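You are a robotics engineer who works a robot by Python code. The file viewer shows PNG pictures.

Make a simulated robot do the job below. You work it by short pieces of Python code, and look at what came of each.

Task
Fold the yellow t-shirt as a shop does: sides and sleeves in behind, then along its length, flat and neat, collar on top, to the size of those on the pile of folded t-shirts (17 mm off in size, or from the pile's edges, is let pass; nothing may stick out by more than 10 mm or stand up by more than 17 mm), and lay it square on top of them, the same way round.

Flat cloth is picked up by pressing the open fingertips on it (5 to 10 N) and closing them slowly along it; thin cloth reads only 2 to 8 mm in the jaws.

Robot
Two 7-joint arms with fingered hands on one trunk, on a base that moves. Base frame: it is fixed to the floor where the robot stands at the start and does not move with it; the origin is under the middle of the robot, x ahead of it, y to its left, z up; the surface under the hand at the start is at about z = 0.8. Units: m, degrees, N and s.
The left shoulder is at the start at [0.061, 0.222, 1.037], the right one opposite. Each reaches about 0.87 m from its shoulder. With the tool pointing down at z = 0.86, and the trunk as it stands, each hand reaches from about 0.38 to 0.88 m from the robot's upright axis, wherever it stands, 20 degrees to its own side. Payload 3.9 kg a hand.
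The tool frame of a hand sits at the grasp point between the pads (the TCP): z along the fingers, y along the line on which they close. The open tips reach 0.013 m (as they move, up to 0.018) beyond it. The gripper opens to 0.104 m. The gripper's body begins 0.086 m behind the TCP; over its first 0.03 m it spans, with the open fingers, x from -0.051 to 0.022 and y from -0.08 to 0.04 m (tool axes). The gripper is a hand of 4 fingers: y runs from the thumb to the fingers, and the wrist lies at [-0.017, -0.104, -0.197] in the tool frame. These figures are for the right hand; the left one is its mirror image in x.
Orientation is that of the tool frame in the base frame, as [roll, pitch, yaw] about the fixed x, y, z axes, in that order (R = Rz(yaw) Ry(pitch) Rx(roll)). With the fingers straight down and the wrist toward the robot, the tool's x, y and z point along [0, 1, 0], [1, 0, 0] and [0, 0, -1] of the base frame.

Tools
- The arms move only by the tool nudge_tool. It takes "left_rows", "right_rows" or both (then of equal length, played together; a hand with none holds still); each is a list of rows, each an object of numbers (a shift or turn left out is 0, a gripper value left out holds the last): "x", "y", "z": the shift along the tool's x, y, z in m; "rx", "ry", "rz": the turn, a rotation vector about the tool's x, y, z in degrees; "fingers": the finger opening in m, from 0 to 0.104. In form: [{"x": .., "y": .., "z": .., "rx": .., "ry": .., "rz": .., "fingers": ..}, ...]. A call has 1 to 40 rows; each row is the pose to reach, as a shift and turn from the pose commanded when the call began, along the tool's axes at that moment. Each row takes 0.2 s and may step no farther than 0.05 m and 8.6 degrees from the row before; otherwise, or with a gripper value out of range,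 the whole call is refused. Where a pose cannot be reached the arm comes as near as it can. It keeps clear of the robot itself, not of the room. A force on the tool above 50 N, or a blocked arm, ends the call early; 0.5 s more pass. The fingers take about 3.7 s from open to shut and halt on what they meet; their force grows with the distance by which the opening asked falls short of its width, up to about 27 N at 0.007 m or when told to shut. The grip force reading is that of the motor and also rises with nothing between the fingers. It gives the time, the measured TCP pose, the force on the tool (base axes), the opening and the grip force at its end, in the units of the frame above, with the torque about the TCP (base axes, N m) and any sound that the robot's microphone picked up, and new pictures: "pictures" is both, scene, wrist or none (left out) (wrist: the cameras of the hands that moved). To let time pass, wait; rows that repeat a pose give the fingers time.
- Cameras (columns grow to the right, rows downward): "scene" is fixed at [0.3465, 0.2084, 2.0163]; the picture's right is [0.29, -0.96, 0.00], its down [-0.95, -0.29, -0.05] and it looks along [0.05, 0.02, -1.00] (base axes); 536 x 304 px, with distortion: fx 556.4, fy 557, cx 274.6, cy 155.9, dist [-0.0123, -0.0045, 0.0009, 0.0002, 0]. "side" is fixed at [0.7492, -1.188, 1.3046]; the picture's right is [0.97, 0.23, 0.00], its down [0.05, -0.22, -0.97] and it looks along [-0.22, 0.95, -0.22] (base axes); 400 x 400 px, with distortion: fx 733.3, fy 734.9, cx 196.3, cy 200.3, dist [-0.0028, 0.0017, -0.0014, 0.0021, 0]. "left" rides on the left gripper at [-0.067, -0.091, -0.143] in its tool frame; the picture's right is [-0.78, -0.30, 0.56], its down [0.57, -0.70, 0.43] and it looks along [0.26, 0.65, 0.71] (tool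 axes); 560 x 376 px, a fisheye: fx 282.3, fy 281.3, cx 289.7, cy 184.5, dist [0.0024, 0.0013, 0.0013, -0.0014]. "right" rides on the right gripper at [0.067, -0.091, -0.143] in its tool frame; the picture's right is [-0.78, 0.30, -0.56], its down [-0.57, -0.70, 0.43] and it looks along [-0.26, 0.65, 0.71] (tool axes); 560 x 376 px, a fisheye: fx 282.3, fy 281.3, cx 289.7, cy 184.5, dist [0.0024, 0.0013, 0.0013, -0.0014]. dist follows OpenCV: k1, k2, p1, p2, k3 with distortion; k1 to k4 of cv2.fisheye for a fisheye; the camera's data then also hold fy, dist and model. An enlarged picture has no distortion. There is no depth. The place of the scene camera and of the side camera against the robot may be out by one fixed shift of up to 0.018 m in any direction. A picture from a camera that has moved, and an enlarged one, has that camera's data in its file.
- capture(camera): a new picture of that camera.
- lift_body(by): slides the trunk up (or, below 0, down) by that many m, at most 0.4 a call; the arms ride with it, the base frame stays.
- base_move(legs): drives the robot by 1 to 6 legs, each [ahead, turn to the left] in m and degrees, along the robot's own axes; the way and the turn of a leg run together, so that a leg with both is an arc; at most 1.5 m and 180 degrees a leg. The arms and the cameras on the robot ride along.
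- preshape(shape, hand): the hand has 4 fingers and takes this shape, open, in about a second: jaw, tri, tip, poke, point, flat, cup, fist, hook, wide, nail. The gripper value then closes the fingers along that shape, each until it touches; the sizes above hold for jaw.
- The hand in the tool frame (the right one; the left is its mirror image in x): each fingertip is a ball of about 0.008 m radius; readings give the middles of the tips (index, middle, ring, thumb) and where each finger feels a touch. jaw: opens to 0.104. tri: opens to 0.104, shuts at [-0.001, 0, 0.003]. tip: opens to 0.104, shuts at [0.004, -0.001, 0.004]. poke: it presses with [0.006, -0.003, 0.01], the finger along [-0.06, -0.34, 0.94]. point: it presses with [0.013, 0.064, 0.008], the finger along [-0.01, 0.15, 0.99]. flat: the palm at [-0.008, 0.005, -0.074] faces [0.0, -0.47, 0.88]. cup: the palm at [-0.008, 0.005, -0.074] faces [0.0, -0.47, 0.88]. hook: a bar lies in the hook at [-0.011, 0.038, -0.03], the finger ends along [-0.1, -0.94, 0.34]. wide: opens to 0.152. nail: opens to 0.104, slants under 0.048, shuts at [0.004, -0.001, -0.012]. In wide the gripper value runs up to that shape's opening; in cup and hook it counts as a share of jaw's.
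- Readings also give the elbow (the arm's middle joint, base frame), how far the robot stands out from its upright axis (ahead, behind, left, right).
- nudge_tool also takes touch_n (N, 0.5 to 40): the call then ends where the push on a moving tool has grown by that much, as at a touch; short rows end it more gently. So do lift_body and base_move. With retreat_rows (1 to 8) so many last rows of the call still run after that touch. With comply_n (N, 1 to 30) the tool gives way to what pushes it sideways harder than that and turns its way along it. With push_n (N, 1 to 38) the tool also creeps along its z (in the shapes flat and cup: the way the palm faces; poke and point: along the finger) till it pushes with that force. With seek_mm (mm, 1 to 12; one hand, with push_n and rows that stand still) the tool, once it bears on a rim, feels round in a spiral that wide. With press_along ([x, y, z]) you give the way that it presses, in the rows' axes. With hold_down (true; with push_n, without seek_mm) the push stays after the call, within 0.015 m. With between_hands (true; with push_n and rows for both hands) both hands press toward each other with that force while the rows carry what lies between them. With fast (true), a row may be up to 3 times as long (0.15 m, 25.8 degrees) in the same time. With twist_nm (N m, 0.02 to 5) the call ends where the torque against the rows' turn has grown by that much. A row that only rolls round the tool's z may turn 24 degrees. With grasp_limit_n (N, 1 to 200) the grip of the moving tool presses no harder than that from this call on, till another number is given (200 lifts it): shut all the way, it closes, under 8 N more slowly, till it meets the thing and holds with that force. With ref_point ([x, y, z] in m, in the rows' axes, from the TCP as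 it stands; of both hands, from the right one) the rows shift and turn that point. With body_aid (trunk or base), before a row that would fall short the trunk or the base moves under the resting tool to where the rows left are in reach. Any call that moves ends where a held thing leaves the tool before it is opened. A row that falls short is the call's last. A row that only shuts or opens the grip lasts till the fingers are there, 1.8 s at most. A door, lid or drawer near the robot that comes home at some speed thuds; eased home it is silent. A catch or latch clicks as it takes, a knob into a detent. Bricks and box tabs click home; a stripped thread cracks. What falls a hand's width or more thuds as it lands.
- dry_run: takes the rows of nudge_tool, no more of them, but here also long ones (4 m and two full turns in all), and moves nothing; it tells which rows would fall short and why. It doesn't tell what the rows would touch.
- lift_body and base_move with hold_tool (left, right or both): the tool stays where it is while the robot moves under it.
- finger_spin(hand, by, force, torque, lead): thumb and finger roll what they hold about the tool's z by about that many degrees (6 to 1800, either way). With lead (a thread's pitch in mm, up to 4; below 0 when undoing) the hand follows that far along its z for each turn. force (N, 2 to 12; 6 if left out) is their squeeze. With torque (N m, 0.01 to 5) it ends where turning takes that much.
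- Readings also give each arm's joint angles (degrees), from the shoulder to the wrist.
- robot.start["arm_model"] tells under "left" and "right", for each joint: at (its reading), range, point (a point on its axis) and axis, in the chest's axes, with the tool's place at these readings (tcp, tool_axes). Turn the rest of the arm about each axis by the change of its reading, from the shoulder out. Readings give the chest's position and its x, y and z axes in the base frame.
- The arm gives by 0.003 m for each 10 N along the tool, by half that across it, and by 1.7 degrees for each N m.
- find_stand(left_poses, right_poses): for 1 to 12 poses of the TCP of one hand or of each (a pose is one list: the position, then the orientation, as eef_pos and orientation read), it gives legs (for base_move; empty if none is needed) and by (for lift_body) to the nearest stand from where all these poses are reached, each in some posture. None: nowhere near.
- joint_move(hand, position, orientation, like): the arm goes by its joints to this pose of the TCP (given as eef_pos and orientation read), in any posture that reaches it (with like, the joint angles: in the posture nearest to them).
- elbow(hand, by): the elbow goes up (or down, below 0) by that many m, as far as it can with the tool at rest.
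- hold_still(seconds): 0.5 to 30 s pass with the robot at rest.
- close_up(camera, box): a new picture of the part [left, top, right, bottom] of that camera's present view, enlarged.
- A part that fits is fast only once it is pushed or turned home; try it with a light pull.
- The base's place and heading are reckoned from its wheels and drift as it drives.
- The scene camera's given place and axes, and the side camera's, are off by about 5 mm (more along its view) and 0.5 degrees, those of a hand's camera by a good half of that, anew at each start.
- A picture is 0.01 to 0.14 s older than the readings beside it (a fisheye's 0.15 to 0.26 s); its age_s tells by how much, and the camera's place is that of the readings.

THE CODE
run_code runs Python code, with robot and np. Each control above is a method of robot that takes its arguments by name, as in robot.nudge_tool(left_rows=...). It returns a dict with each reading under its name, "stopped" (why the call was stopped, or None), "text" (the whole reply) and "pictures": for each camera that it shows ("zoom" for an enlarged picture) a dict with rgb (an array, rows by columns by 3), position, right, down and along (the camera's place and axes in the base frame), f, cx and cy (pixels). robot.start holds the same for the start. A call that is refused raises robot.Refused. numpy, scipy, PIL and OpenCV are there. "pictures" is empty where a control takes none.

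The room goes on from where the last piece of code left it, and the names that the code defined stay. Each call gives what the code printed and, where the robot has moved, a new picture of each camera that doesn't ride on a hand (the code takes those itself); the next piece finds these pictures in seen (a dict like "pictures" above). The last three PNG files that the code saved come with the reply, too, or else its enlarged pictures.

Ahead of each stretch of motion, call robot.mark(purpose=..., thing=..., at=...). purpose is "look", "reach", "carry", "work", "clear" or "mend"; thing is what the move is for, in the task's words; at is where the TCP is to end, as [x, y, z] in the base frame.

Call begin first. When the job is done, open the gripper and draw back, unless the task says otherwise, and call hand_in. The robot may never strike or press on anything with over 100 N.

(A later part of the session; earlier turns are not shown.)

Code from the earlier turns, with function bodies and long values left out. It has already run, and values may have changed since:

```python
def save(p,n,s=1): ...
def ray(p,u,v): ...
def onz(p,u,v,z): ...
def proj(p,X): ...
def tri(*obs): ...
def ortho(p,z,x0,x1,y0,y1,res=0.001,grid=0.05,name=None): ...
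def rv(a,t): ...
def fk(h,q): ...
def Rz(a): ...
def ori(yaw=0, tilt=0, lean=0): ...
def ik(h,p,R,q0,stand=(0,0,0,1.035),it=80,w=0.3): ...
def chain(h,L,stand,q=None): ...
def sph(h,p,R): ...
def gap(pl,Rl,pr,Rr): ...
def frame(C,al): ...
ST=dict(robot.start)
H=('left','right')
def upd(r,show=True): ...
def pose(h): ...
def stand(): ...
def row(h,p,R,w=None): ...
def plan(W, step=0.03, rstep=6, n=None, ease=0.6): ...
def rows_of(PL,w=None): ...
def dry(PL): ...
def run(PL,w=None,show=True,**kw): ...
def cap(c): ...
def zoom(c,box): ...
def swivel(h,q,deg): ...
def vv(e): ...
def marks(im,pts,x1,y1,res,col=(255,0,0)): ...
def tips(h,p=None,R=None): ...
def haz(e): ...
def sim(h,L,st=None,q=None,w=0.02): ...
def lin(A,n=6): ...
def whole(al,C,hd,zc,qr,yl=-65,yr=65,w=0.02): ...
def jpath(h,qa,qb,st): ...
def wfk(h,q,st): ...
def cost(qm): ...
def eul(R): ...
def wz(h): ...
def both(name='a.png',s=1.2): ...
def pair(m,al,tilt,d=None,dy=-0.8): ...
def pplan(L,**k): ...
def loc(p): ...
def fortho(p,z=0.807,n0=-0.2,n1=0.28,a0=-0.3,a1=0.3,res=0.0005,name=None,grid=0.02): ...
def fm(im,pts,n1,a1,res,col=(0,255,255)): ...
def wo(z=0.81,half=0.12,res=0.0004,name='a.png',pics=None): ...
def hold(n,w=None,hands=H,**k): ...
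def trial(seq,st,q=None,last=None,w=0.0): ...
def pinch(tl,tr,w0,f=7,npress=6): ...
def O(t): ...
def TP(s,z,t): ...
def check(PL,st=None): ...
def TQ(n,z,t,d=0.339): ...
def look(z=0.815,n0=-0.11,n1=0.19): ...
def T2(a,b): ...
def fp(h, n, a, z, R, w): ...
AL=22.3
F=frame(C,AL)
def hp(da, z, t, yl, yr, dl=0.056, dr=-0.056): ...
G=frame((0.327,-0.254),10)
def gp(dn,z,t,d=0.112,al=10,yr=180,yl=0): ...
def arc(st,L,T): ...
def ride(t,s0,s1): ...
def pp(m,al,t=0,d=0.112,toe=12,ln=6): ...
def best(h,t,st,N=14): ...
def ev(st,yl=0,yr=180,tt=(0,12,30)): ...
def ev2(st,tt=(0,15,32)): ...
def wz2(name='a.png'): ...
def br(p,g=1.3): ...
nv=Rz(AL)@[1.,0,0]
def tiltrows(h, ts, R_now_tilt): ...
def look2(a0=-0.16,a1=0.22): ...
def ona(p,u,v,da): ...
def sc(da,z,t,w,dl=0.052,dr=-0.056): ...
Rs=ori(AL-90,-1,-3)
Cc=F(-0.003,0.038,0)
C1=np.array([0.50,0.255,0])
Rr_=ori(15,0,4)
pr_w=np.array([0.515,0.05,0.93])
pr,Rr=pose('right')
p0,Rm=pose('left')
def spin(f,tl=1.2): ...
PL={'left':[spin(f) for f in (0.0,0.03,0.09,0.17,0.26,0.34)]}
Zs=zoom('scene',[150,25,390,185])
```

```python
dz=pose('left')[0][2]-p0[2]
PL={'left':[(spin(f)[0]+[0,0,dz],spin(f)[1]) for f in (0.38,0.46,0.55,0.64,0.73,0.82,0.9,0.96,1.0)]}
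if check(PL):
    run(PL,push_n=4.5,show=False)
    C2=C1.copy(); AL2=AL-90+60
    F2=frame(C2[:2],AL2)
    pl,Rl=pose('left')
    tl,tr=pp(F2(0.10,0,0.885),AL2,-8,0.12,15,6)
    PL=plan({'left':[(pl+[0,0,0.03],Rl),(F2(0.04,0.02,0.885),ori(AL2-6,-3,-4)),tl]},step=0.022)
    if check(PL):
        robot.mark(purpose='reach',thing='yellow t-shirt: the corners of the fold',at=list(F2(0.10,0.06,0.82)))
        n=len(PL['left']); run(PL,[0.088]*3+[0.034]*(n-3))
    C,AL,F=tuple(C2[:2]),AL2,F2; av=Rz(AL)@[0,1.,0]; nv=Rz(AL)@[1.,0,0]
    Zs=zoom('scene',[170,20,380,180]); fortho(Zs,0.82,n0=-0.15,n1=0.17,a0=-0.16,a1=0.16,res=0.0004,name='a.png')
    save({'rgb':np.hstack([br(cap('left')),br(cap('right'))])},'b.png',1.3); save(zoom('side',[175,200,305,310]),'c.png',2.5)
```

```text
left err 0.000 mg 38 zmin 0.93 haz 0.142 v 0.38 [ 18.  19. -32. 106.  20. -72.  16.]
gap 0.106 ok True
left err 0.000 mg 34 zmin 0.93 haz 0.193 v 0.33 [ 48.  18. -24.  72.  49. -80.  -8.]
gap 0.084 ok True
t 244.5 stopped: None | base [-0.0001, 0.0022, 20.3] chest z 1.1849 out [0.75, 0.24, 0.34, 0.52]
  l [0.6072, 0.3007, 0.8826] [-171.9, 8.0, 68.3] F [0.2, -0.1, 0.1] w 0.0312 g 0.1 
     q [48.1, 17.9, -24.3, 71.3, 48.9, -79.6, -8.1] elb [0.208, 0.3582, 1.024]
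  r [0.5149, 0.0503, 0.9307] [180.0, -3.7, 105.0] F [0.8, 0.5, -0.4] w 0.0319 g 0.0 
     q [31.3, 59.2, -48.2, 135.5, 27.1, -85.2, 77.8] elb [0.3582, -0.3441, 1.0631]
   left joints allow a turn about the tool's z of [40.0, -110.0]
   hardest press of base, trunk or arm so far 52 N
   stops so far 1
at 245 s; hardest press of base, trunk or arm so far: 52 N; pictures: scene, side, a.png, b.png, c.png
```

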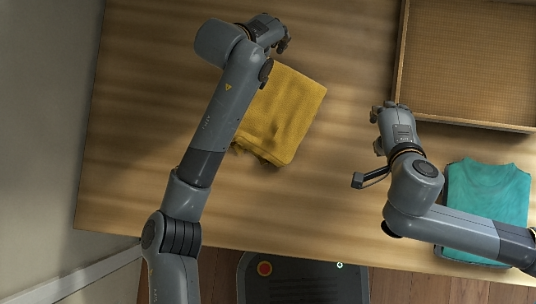

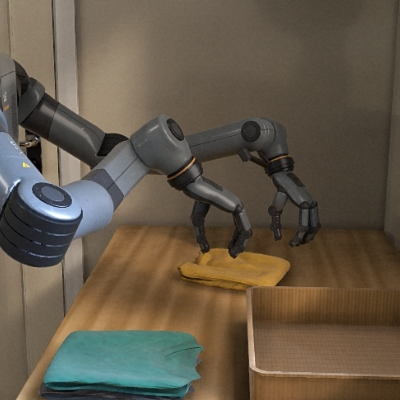

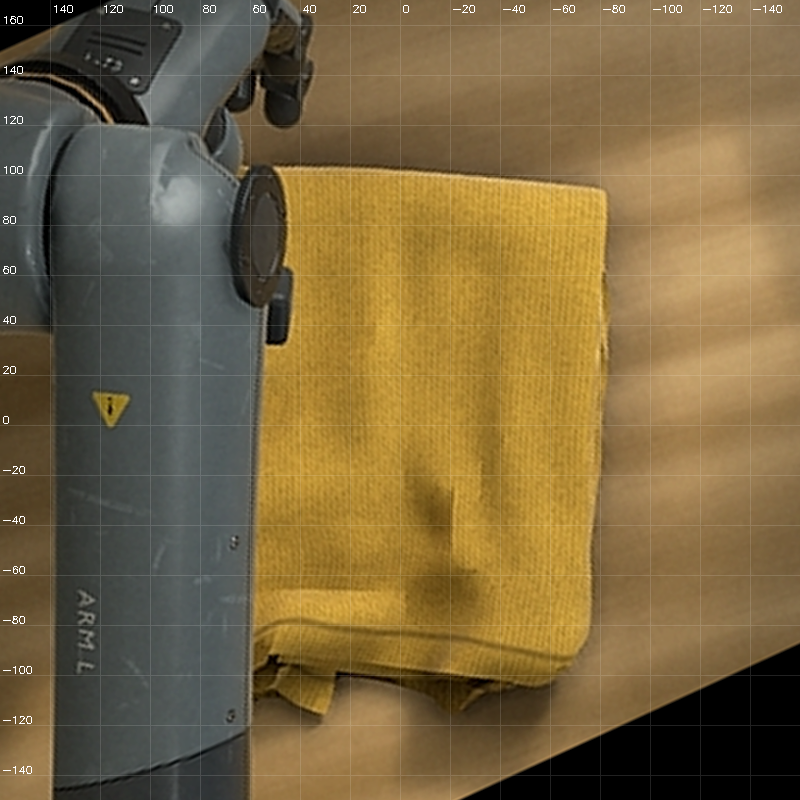

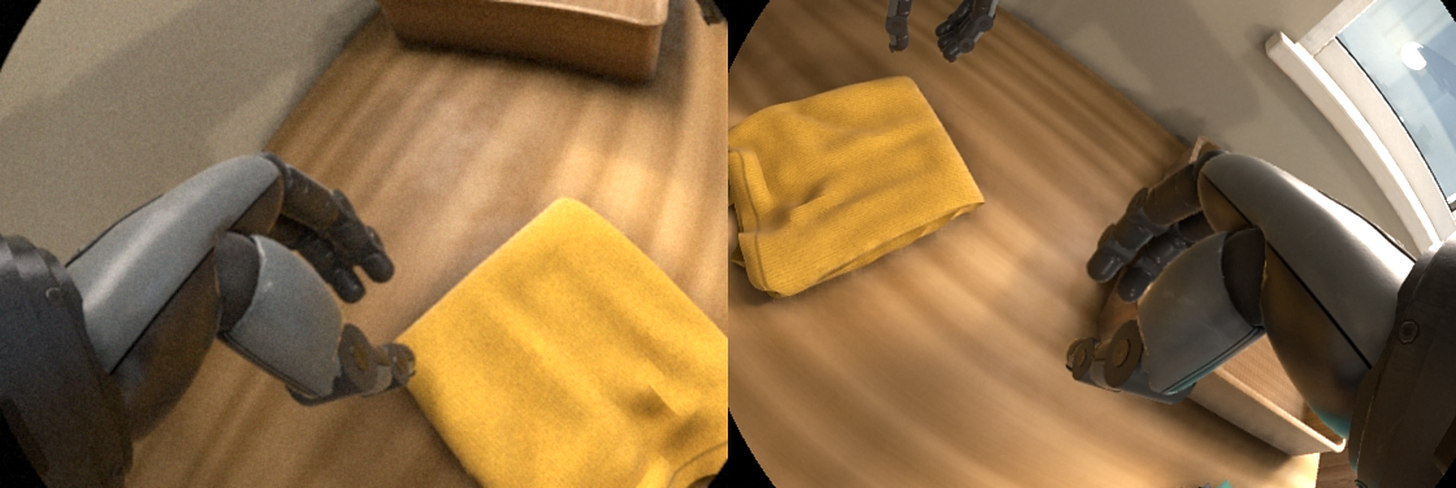

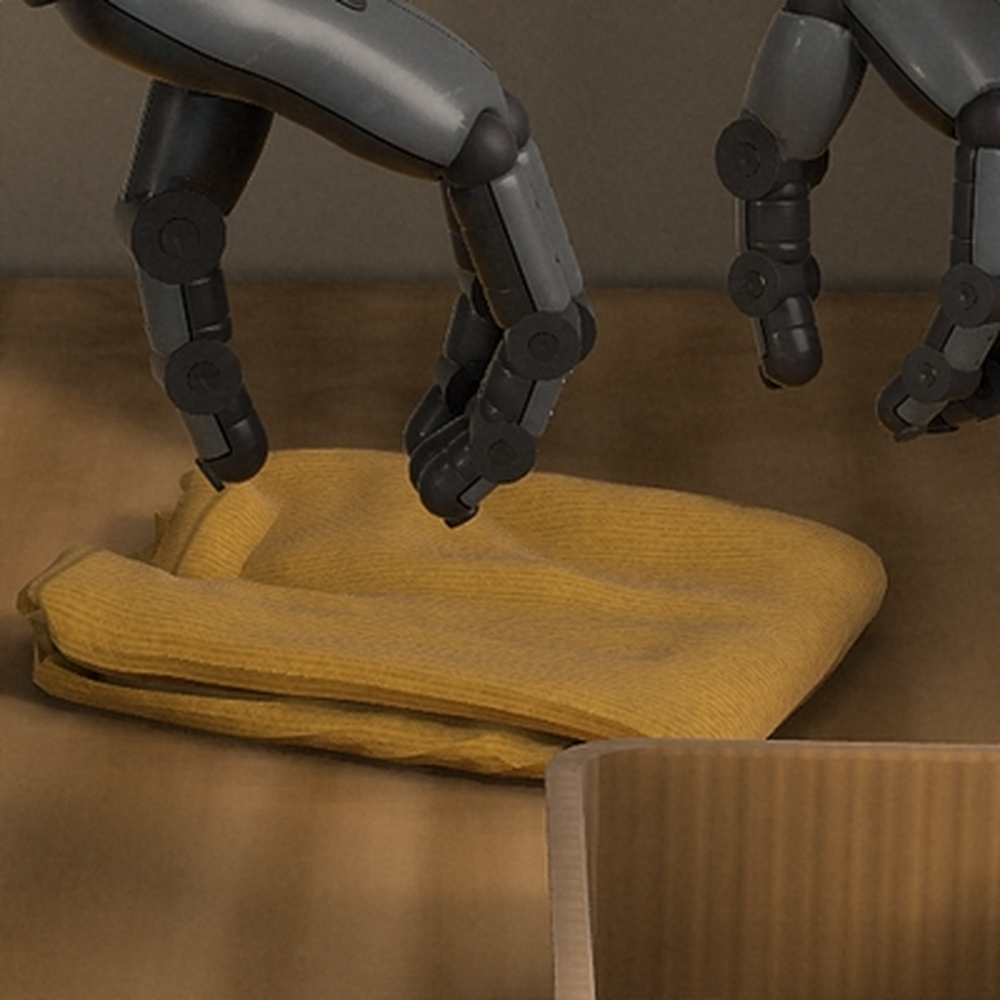

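```python
AL=AL-3; F=frame(C,AL); av=Rz(AL)@[0,1.,0]; nv=Rz(AL)@[1.,0,0]
tl,tr=pp(F(0.097,0.004,0.862),AL,-8,0.118,15,6)
pr,Rr=pose('right'); pl,Rl=pose('left')
PL=plan({'left':[(pl*0.7+tl[0]*0.3,tl[1]),tl],'right':[(pr*0.35+tr[0]*0.65+[0,0,0.02],tr[1]),tr]},step=0.025)
print(len(PL['left']))
if check(PL):
    run(PL,0.034)
    wo(0.815,0.09,0.00028,'a.png'); save({'rgb':np.hstack([br(cap('left')),br(cap('right'))])},'b.png',1.3); save(zoom('side',[215,215,315,310]),'c.png',2.5)
```

```text
9
left err 0.000 mg 35 zmin 1.02 haz 0.263 v 0.32 [ 48.  17. -25.  68.  50. -77. -12.]
right err 0.000 mg 11 zmin 1.03 haz 9.000 v -9.00 [ 47.  32. -57.  97.  29. -82.  84.]
gap 0.011 ok True
t 246.8 stopped: None | base [-0.0, 0.0022, 20.3] chest z 1.186 out [0.75, 0.24, 0.34, 0.4]
  l [0.6072, 0.2992, 0.862] [-172.3, 8.1, 65.3] F [0.1, 0.4, 0.9] w 0.0341 g 0.1 
     q [47.8, 17.3, -25.0, 68.3, 50.3, -77.4, -12.6] elb [0.208, 0.355, 1.022]
  r [0.5856, 0.1833, 0.8624] [-172.2, -8.1, 93.3] F [0.6, 0.4, -0.4] w 0.0343 g 0.1 
     q [47.0, 32.0, -57.1, 96.9, 28.6, -81.8, 84.1] elb [0.3979, -0.1968, 1.032]
   left joints allow a turn about the tool's z of [30.0, -20.0]
   right joints allow a turn about the tool's z of [60.0, -140.0]
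   hardest press of base, trunk or arm so far 52 N
   stops so far 1
at 247 s; hardest press of base, trunk or arm so far: 52 N; pictures: scene, side, a.png, b.png, c.png
```

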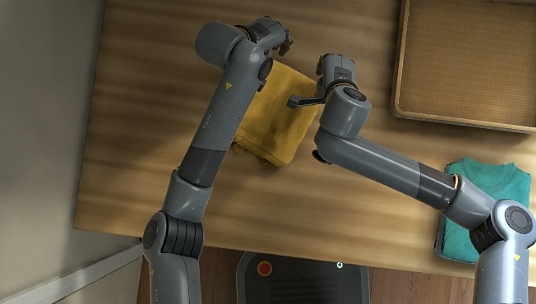

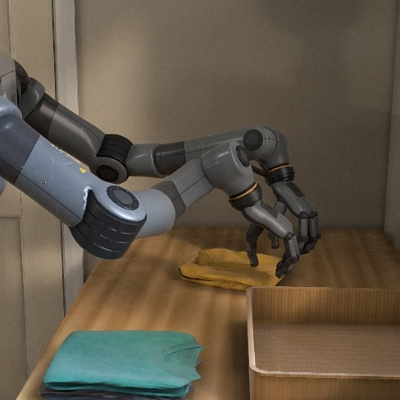

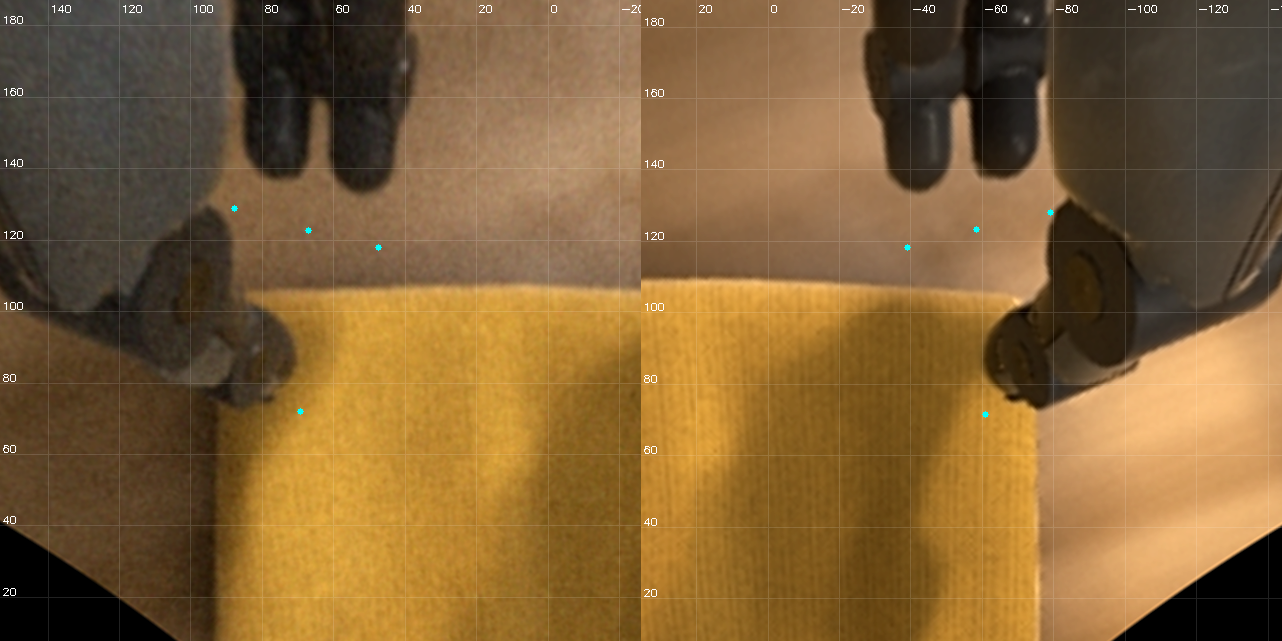

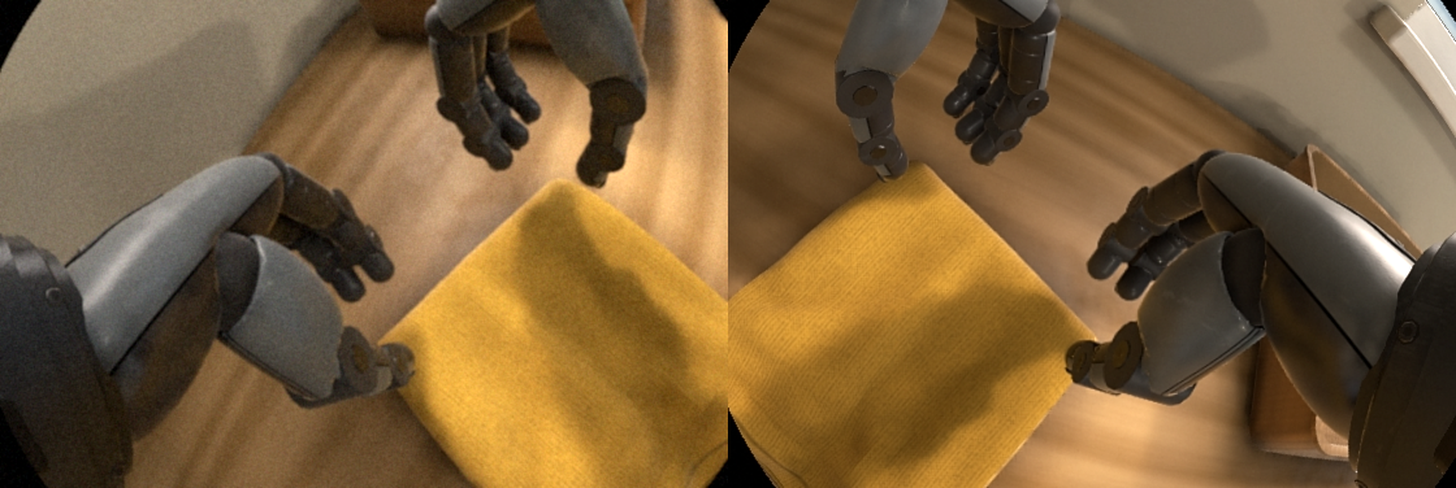

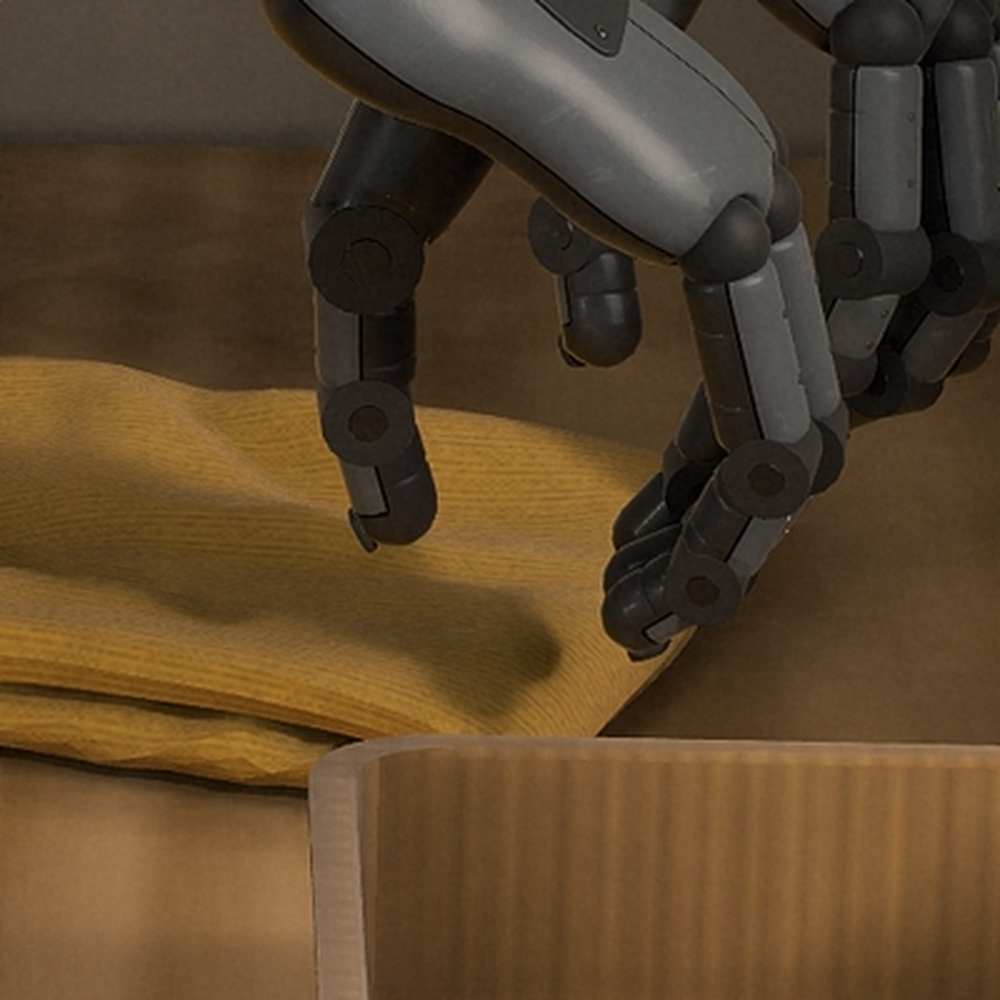

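```python
tl,tr=pp(F(0.098,0.0085,0.824),AL,-8,0.116,15,6)
PL=plan({'left':[(tl[0]+[0,0,0.02],tl[1]),tl],'right':[(tr[0]+[0,0,0.02],tr[1]),tr]},step=0.012)
if check(PL):
    T0={h:(np.array(ST[h+'_force']),np.array(ST[h+'_ft_torque'])) for h in H}
    run(PL,show=False); hold(6,push_n=7)
    def bal():
        for h in H:
            f=np.array(ST[h+'_force'])-T0[h][0]; tq=np.array(ST[h+'_ft_torque'])-T0[h][1]; R=pose(h)[1]
            print(h,ST[h+'_eef_pos'],np.round(f,1),'load centre along the closing line %.3f'%(-(tq@R[:,0])/f[2]),np.round(tips(h)[:,2],4))
    bal(); save({'rgb':np.hstack([br(cap('left')),br(cap('right'))])},'b.png',1.3)
```

```text
left err 0.000 mg 39 zmin 1.02 haz 0.265 v 0.31 [ 47.  16. -26.  63.  50. -73. -16.]
right err 0.000 mg 34 zmin 1.02 haz 9.000 v -9.00 [ 46.  30. -60.  92.  26. -77.  85.]
gap 0.009 ok True
left [0.6074, 0.3006, 0.819] [0.5 0.  5.6] load centre along the closing line 0.010 [0.8126 0.8104 0.8109 0.8197]
right [0.5857, 0.1891, 0.8189] [ 1.1 -0.9  5.4] load centre along the closing line 0.012 [0.8133 0.8115 0.811  0.8194]
at 250 s; hardest press of base, trunk or arm so far: 52 N; pictures: scene, side, b.png
```

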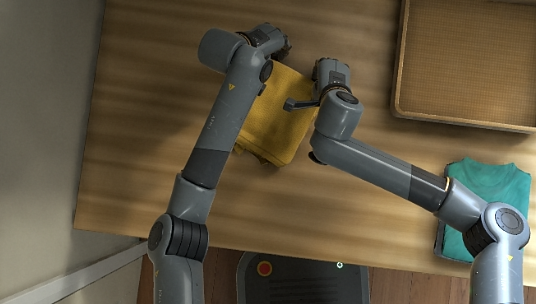

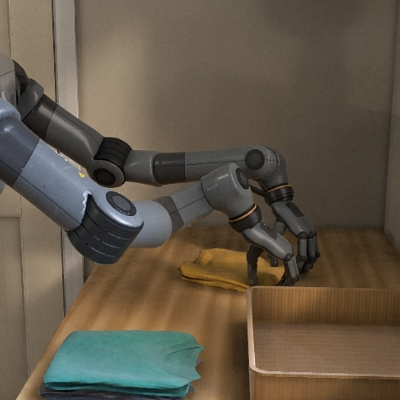

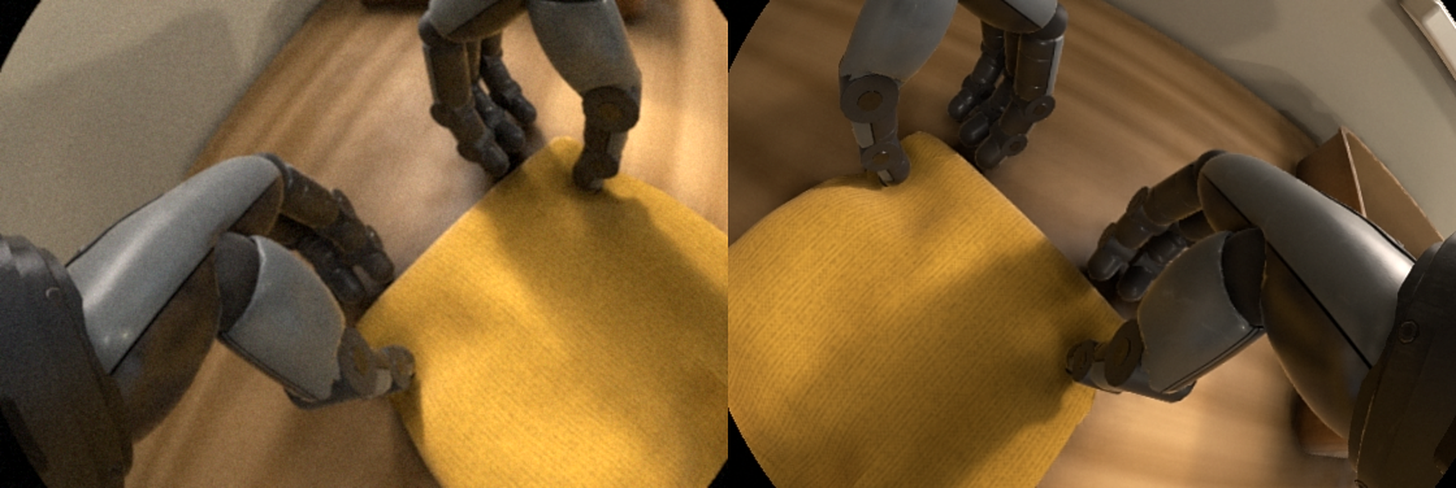

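```python
rr=[{'fingers':float(w)} for w in np.linspace(0.034,0,10)[1:]]+[{'fingers':0.}]
upd(robot.nudge_tool(left_rows=rr,right_rows=rr,push_n=7,grasp_limit_n=14),False); bal(); print([(ST[h+'_width'],ST[h+'_grasp_force']) for h in H])
save({'rgb':np.hstack([br(cap('left')),br(cap('right'))])},'a.png',1.3)
```

```text
left [0.6056, 0.3006, 0.8193] [-1.   0.4  6.2] load centre along the closing line -0.012 [0.8158 0.8119 0.8133 0.8194]
right [0.5834, 0.1904, 0.8174] [-1.3  0.6  8.9] load centre along the closing line -0.010 [0.8138 0.8112 0.8124 0.8164]
[(0.0099, 14.6), (0.0088, 13.9)]
at 254 s; hardest press of base, trunk or arm so far: 52 N; pictures: scene, side, a.png
```

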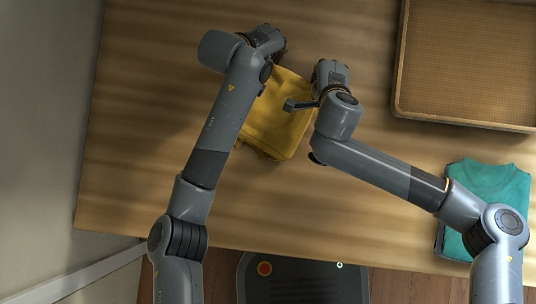

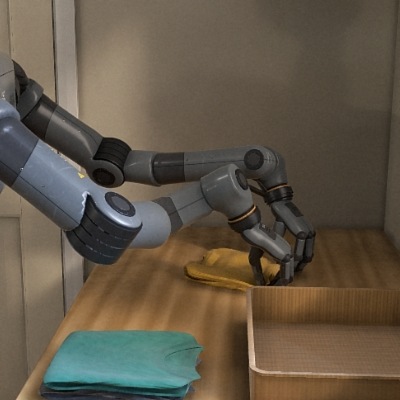

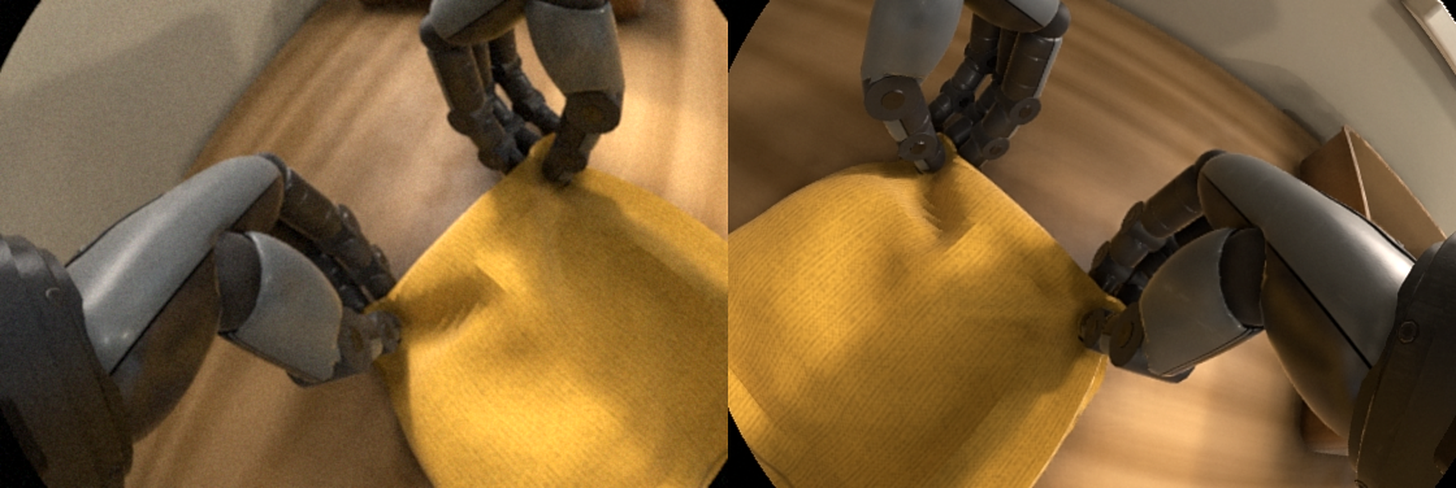

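```python
robot.mark(purpose='carry',thing='yellow t-shirt: to the pile of folded t-shirts',at=list(G(0.0,0.06,0.88)))
W=[pp(F(0.094,0.0085,0.84),AL,-9,0.117,15,6),pp(F(0.085,0.0085,0.872),AL,-10,0.118,15,6)]
PL=plan({'left':[w[0] for w in W],'right':[w[1] for w in W]},step=0.01)
if check(PL):
    run(PL)
    save({'rgb':np.hstack([br(zoom('left',[230,60,490,320])),br(zoom('right',[90,60,350,320]))])},'b.png',1.2); save(zoom('side',[175,190,325,310]),'c.png',2.5)
```

```text
left err 0.000 mg 34 zmin 1.01 haz 0.259 v 0.32 [ 48.  18. -25.  70.  51. -81. -11.]
right err 0.000 mg 31 zmin 1.02 haz 9.000 v -9.00 [ 48.  32. -56.  98.  31. -84.  84.]
gap 0.008 ok True
t 255.6 stopped: None | base [-0.0, 0.0022, 20.3] chest z 1.1857 out [0.74, 0.24, 0.34, 0.39]
  l [0.5967, 0.3064, 0.8674] [-170.3, 8.4, 65.7] F [0.4, -1.0, 0.1] w 0.0084 g 14.1 
     q [47.5, 18.3, -24.5, 70.0, 50.5, -80.4, -11.8] elb [0.205, 0.3602, 1.022]
  r [0.5756, 0.1894, 0.8659] [-170.1, -7.9, 93.0] F [0.8, 1.8, -0.7] w 0.0055 g 6.6 
     q [47.6, 30.8, -56.5, 96.9, 30.6, -84.0, 83.9] elb [0.3991, -0.1901, 1.0318]
   left joints allow a turn about the tool's z of [30.0, -20.0]
   right joints allow a turn about the tool's z of [60.0, -140.0]
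   hardest press of base, trunk or arm so far 52 N
   stops so far 1
at 256 s; hardest press of base, trunk or arm so far: 52 N; pictures: scene, side, b.png, c.png
```

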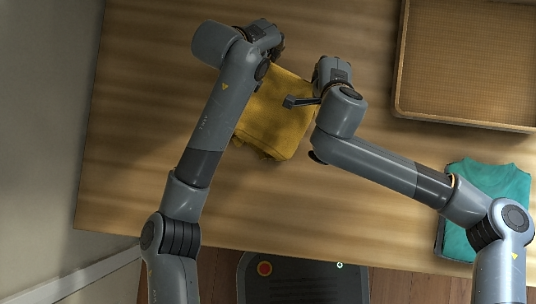

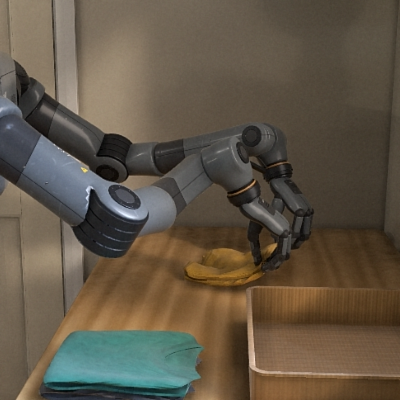

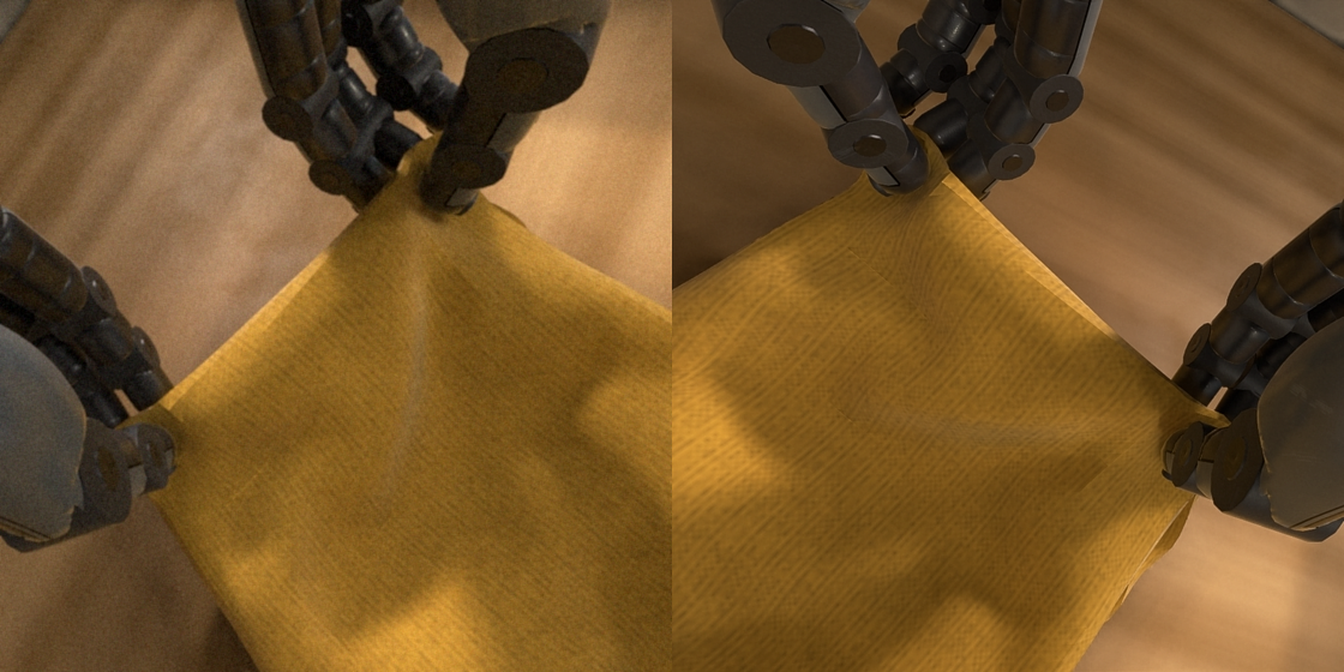

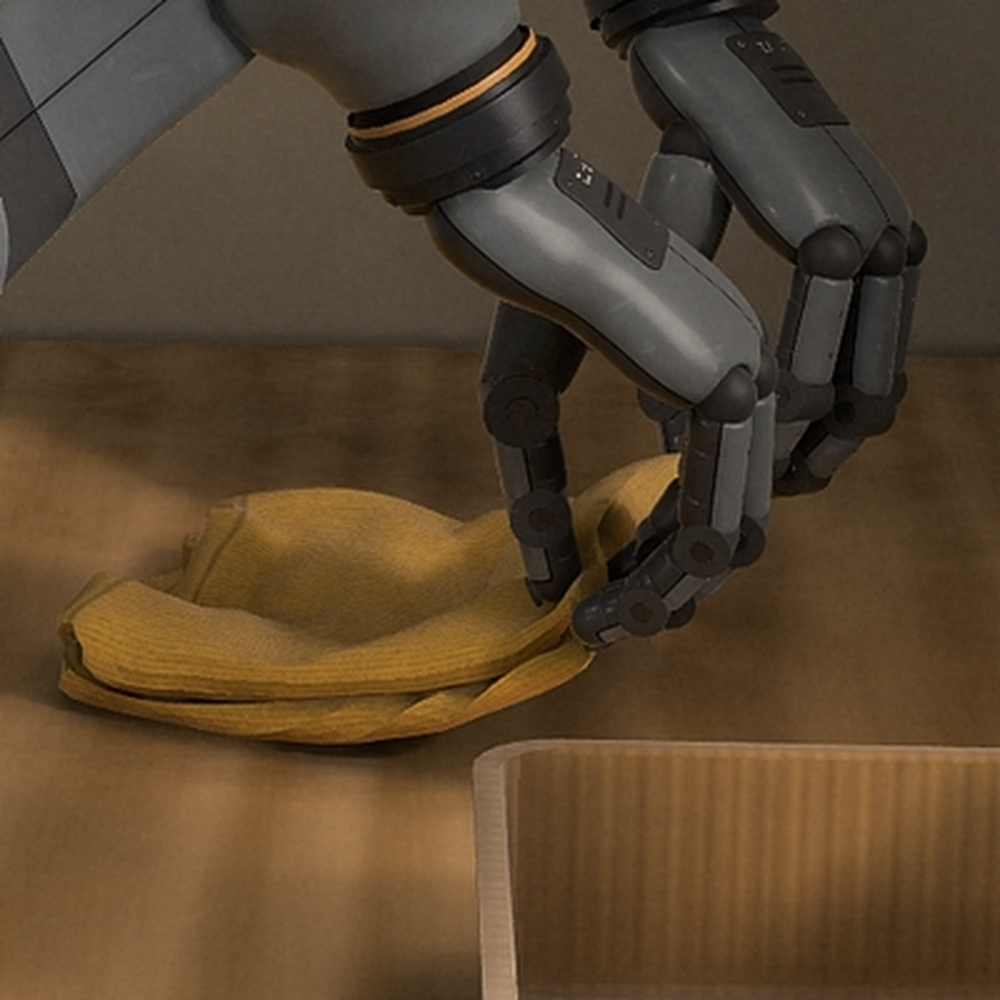

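```python
print(ST['left_fingertips'],ST['right_fingertips']); print({k:v for k,v in ST.items() if 'touch' in k or 'feel' in k})
save({'rgb':br(zoom('side',[245,245,300,290]))},'a.png',2.5); save({'rgb':br(zoom('left',[380,70,470,160]),1.6)},'b.png',1.6); save({'rgb':br(zoom('right',[245,175,345,275]),1.6)},'c.png',1.6)
```

```text
[[-0.0087, 0.0103, 0.0039], [0.011, 0.0133, 0.0028], [0.0304, 0.0073, -0.0002], [-0.0003, -0.007, 0.0009]] [[0.0077, 0.0109, 0.0034], [-0.0106, 0.0109, 0.0042], [-0.0304, 0.0048, 0.0], [0.0001, -0.0087, 0.003]]
{'left_touch': [None, [0.0161, 0.022, 0.0118], None, None], 'right_touch': [None, [-0.0165, 0.0219, 0.0125], None, None]}
at 256 s; hardest press of base, trunk or arm so far: 52 N; pictures: a.png, b.png, c.png
```

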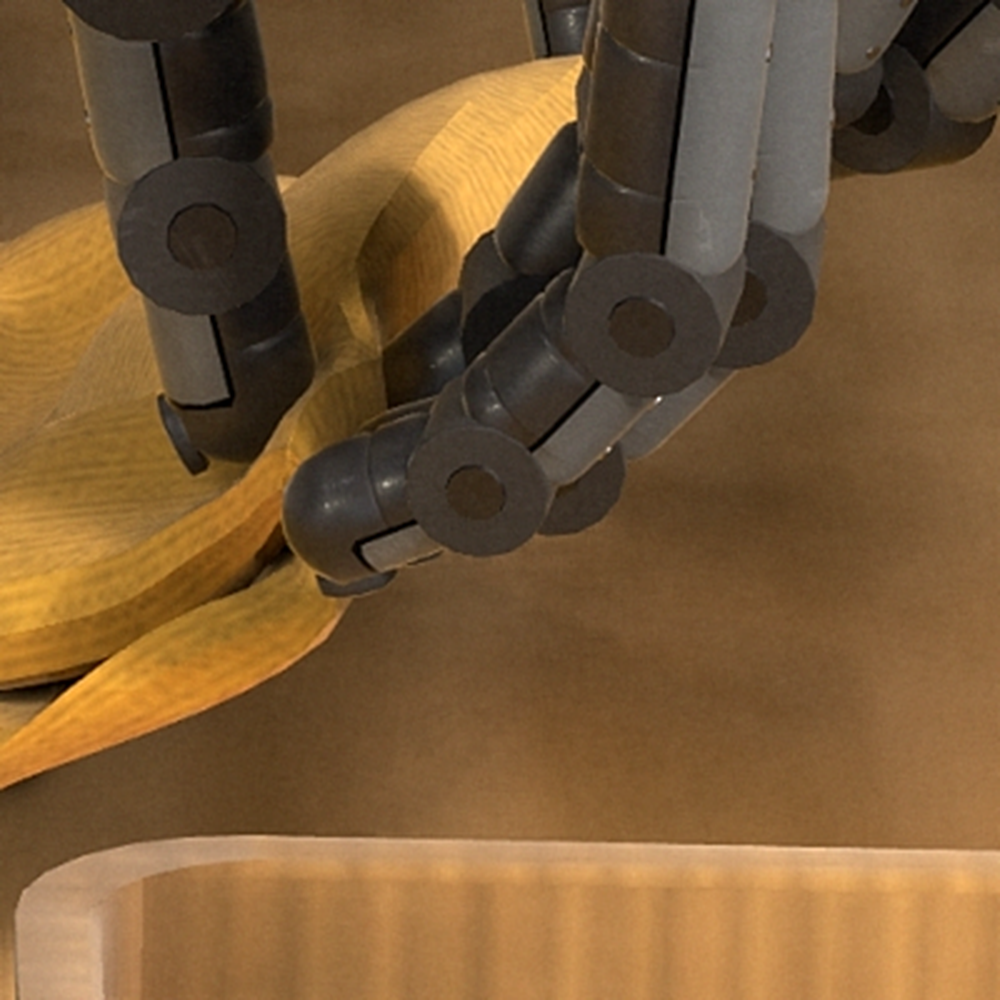

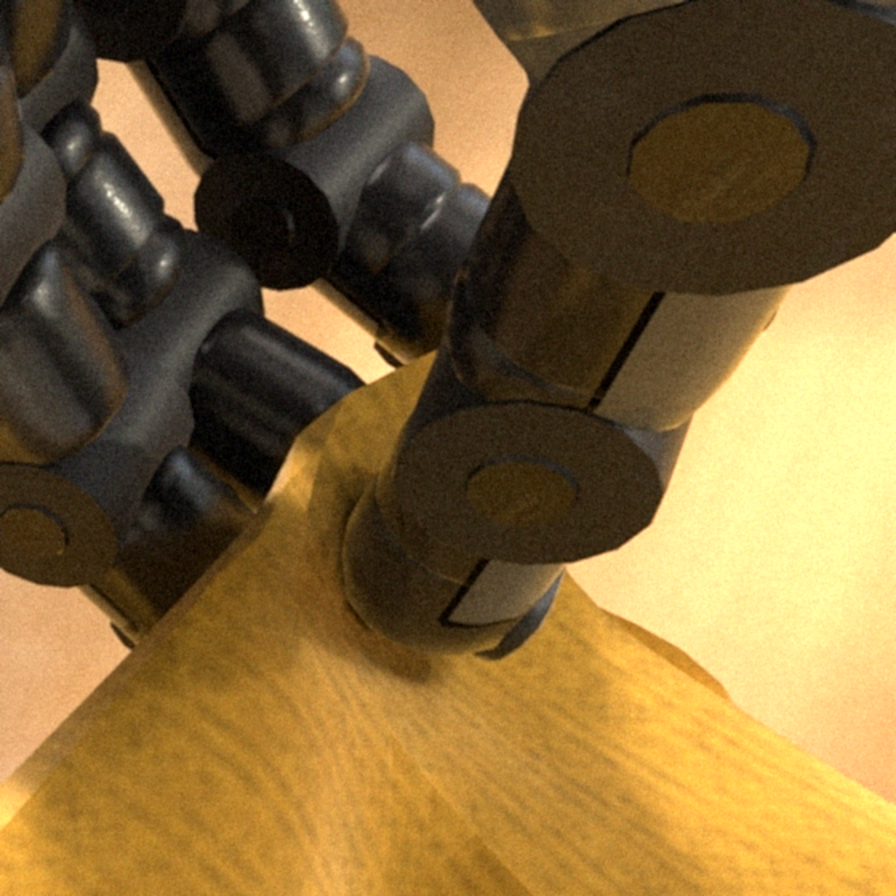

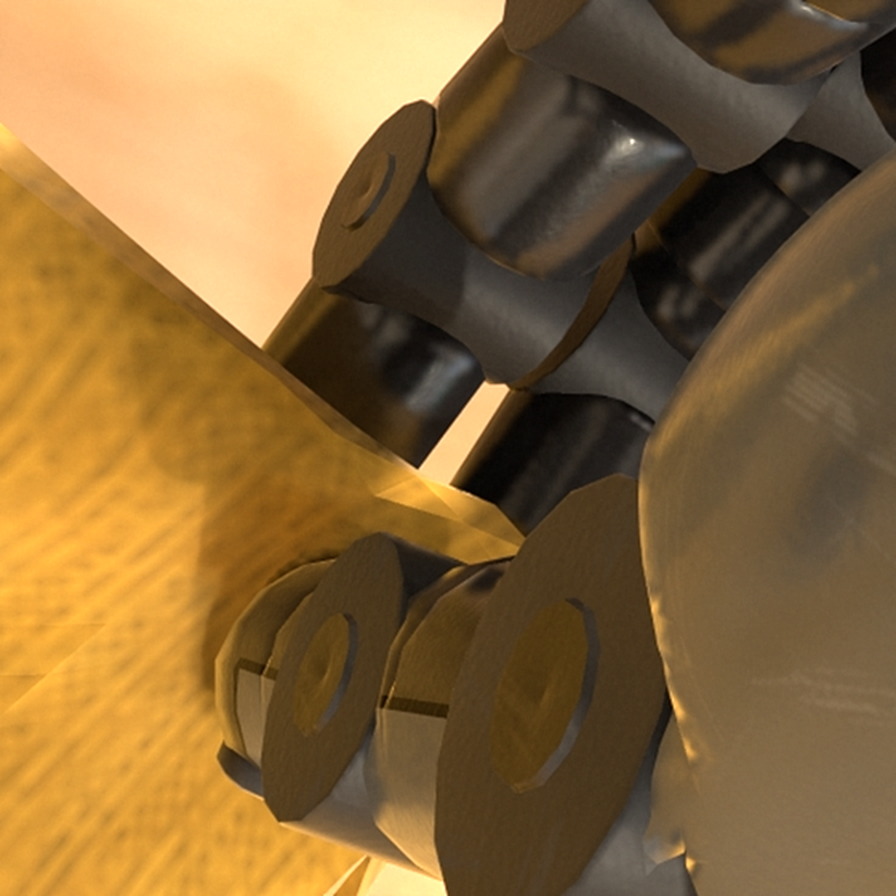

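```python
m0=F(0.085,0.0085,0.872)
W=[pp(F(0.078,0.008,0.885),AL,-10,0.116,15,6),pp(F(0.055,0.006,0.94),AL,-8,0.116,15,6),pp(F(0.05,0.004,0.99),AL,-4,0.116,15,6)]
PL=plan({'left':[w[0] for w in W],'right':[w[1] for w in W]},step=0.016)
if check(PL):
    run(PL,0.0,grasp_limit_n=24)
    print(ST['left_fingertips'],ST['right_fingertips'])
    save({'rgb':np.hstack([br(cap('left')),br(cap('right'))])},'b.png',1.3); save(zoom('side',[175,150,325,310]),'c.png',2.5)
```

```text
left err 0.000 mg 22 zmin 1.02 haz 0.225 v 0.35 [ 45.  23. -17.  93.  53. -93.  -4.]
right err 0.000 mg 14 zmin 1.03 haz 9.000 v -9.00 [  54.   32.  -52.  112.   32. -101.   87.]
gap 0.009 ok True
t 258.2 stopped: None | base [-0.0, 0.0022, 20.3] chest z 1.1849 out [0.7, 0.24, 0.37, 0.38]
  l [0.5611, 0.307, 0.9905] [-175.8, 7.3, 64.7] F [0.1, -0.5, -0.2] w 0.0055 g 24.4 
     q [45.5, 23.7, -16.8, 92.5, 53.4, -93.0, -3.6] elb [0.188, 0.387, 1.0238]
  r [0.5397, 0.1921, 0.9904] [-176.1, -7.2, 93.6] F [0.6, 1.4, -0.8] w 0.0044 g 10.9 
     q [54.3, 32.0, -51.5, 111.4, 32.4, -101.4, 87.6] elb [0.4182, -0.1808, 1.064]
   left joints allow a turn about the tool's z of [80.0, -20.0]
   right joints allow a turn about the tool's z of [70.0, -240.0]
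   hardest press of base, trunk or arm so far 52 N
   stops so far 1
[[-0.0082, 0.0118, 0.0041], [0.0107, 0.0117, 0.0034], [0.0299, 0.0047, 0.0008], [-0.0004, -0.005, 0.0012]] [[0.0085, 0.0099, 0.0049], [-0.0108, 0.009, 0.0041], [-0.0295, 0.0042, -0.0009], [-0.0001, -0.0087, 0.0019]]
at 259 s; hardest press of base, trunk or arm so far: 52 N; pictures: scene, side, b.png, c.png
```

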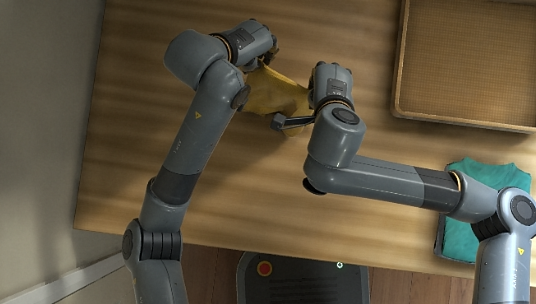

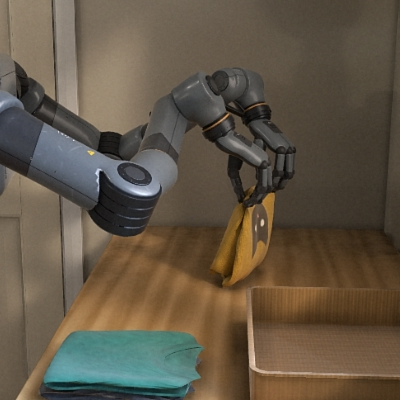

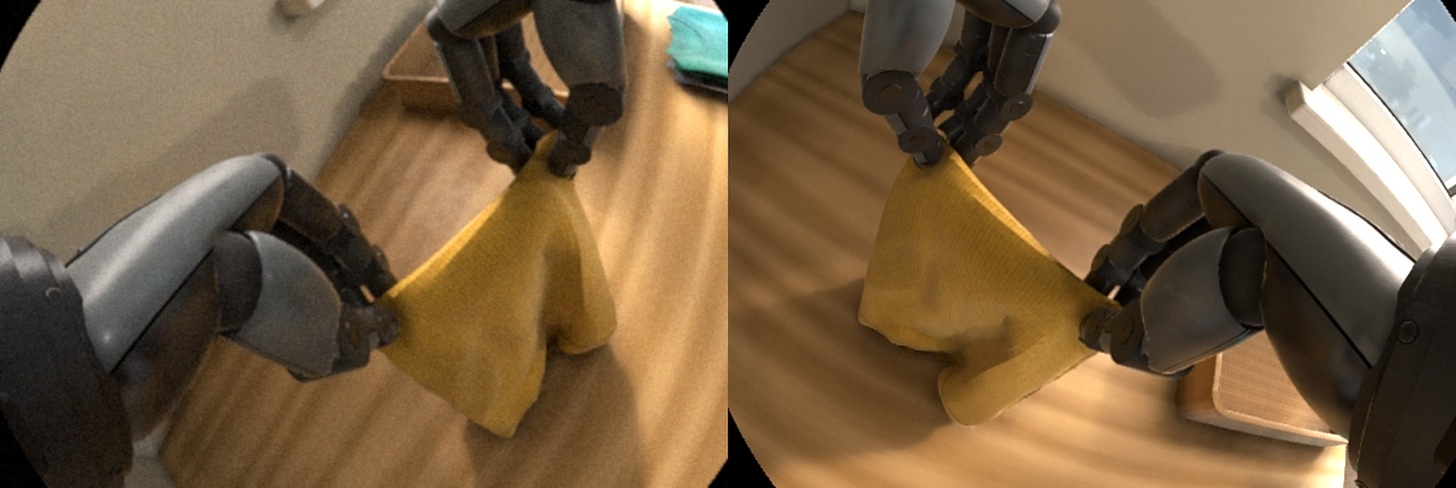

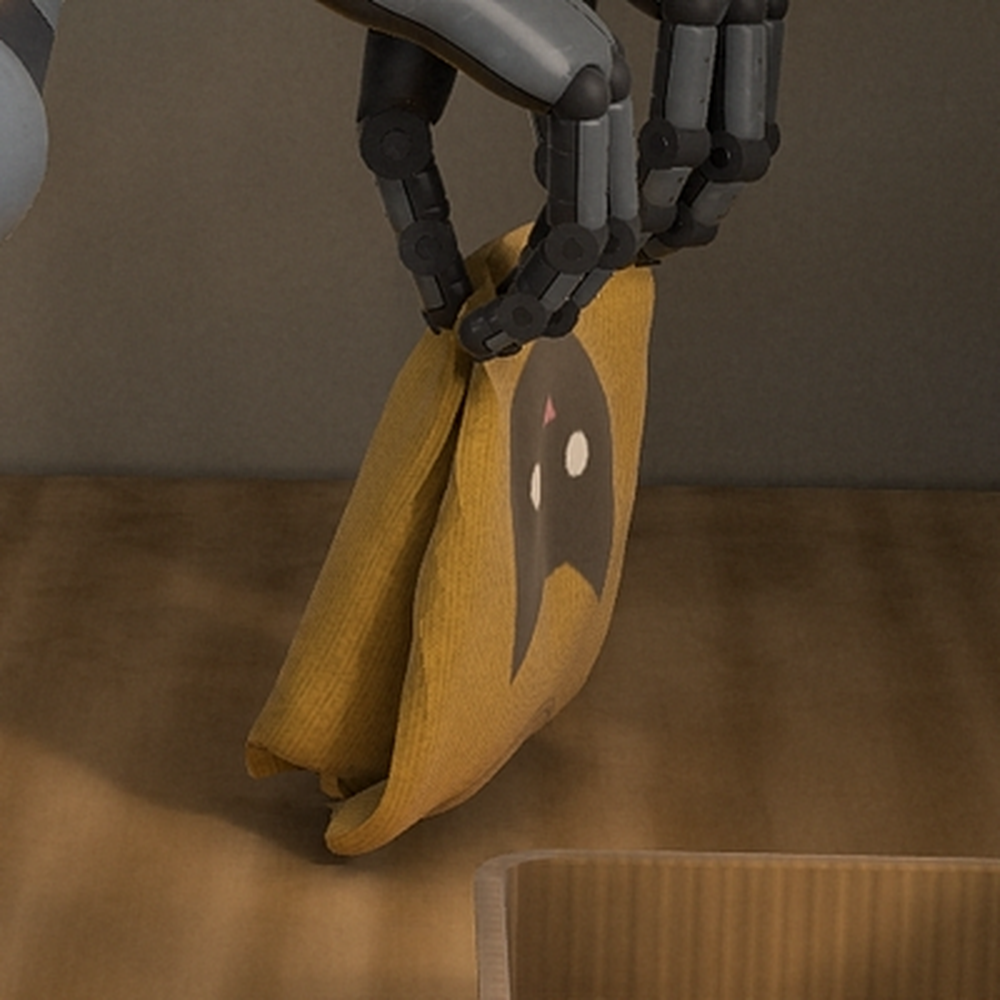

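```python
m0=F(0.05,0.004,0.99)
W=[pp([m0[0]+0.008,m0[1]-0.003,1.035],AL+3,0,0.116,15,6),pp([0.60,0.225,1.058],10,3,0.116,15,6),pp([0.65,0.195,1.062],34,5,0.116,15,6)]
PL=plan({'left':[w[0] for w in W],'right':[w[1] for w in W]},step=0.016,rstep=4)
print(len(PL['left']))
if check(PL):
    run(PL)
    save({'rgb':np.hstack([br(cap('left')),br(cap('right'))])},'b.png',1.3); save(zoom('side',[200,120,370,300]),'c.png',2.5)
```

```text
17
left err 0.000 mg 20 zmin 1.03 haz 0.227 v 0.35 [ 53.  14. -29.  94.  17. -95.  46.]
right err 0.000 mg 12 zmin 1.07 haz 9.000 v -9.00 [ 59.  45. -37.  93.  62. -71.  21.]
gap 0.009 ok True
t 262.7 stopped: None | base [-0.0, 0.0022, 20.3] chest z 1.1851 out [0.75, 0.24, 0.3, 0.45]
  l [0.6172, 0.2425, 1.0615] [175.0, 4.7, 108.5] F [0.2, 0.2, -0.4] w 0.0044 g 24.1 
     q [53.1, 13.7, -28.9, 94.1, 16.3, -94.6, 45.5] elb [0.2301, 0.3351, 1.0381]
  r [0.6819, 0.1477, 1.0622] [174.9, -4.7, 139.5] F [0.3, 1.0, -0.7] w 0.0031 g 11.1 
     q [59.5, 45.3, -38.2, 93.4, 62.4, -70.2, 22.0] elb [0.434, -0.2322, 1.121]
   left joints allow a turn about the tool's z of [120.0, -40.0]
   right joints allow a turn about the tool's z of [40.0, -70.0]
   hardest press of base, trunk or arm so far 52 N
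   stops so far 1
at 263 s; hardest press of base, trunk or arm so far: 52 N; pictures: scene, side, b.png, c.png
```

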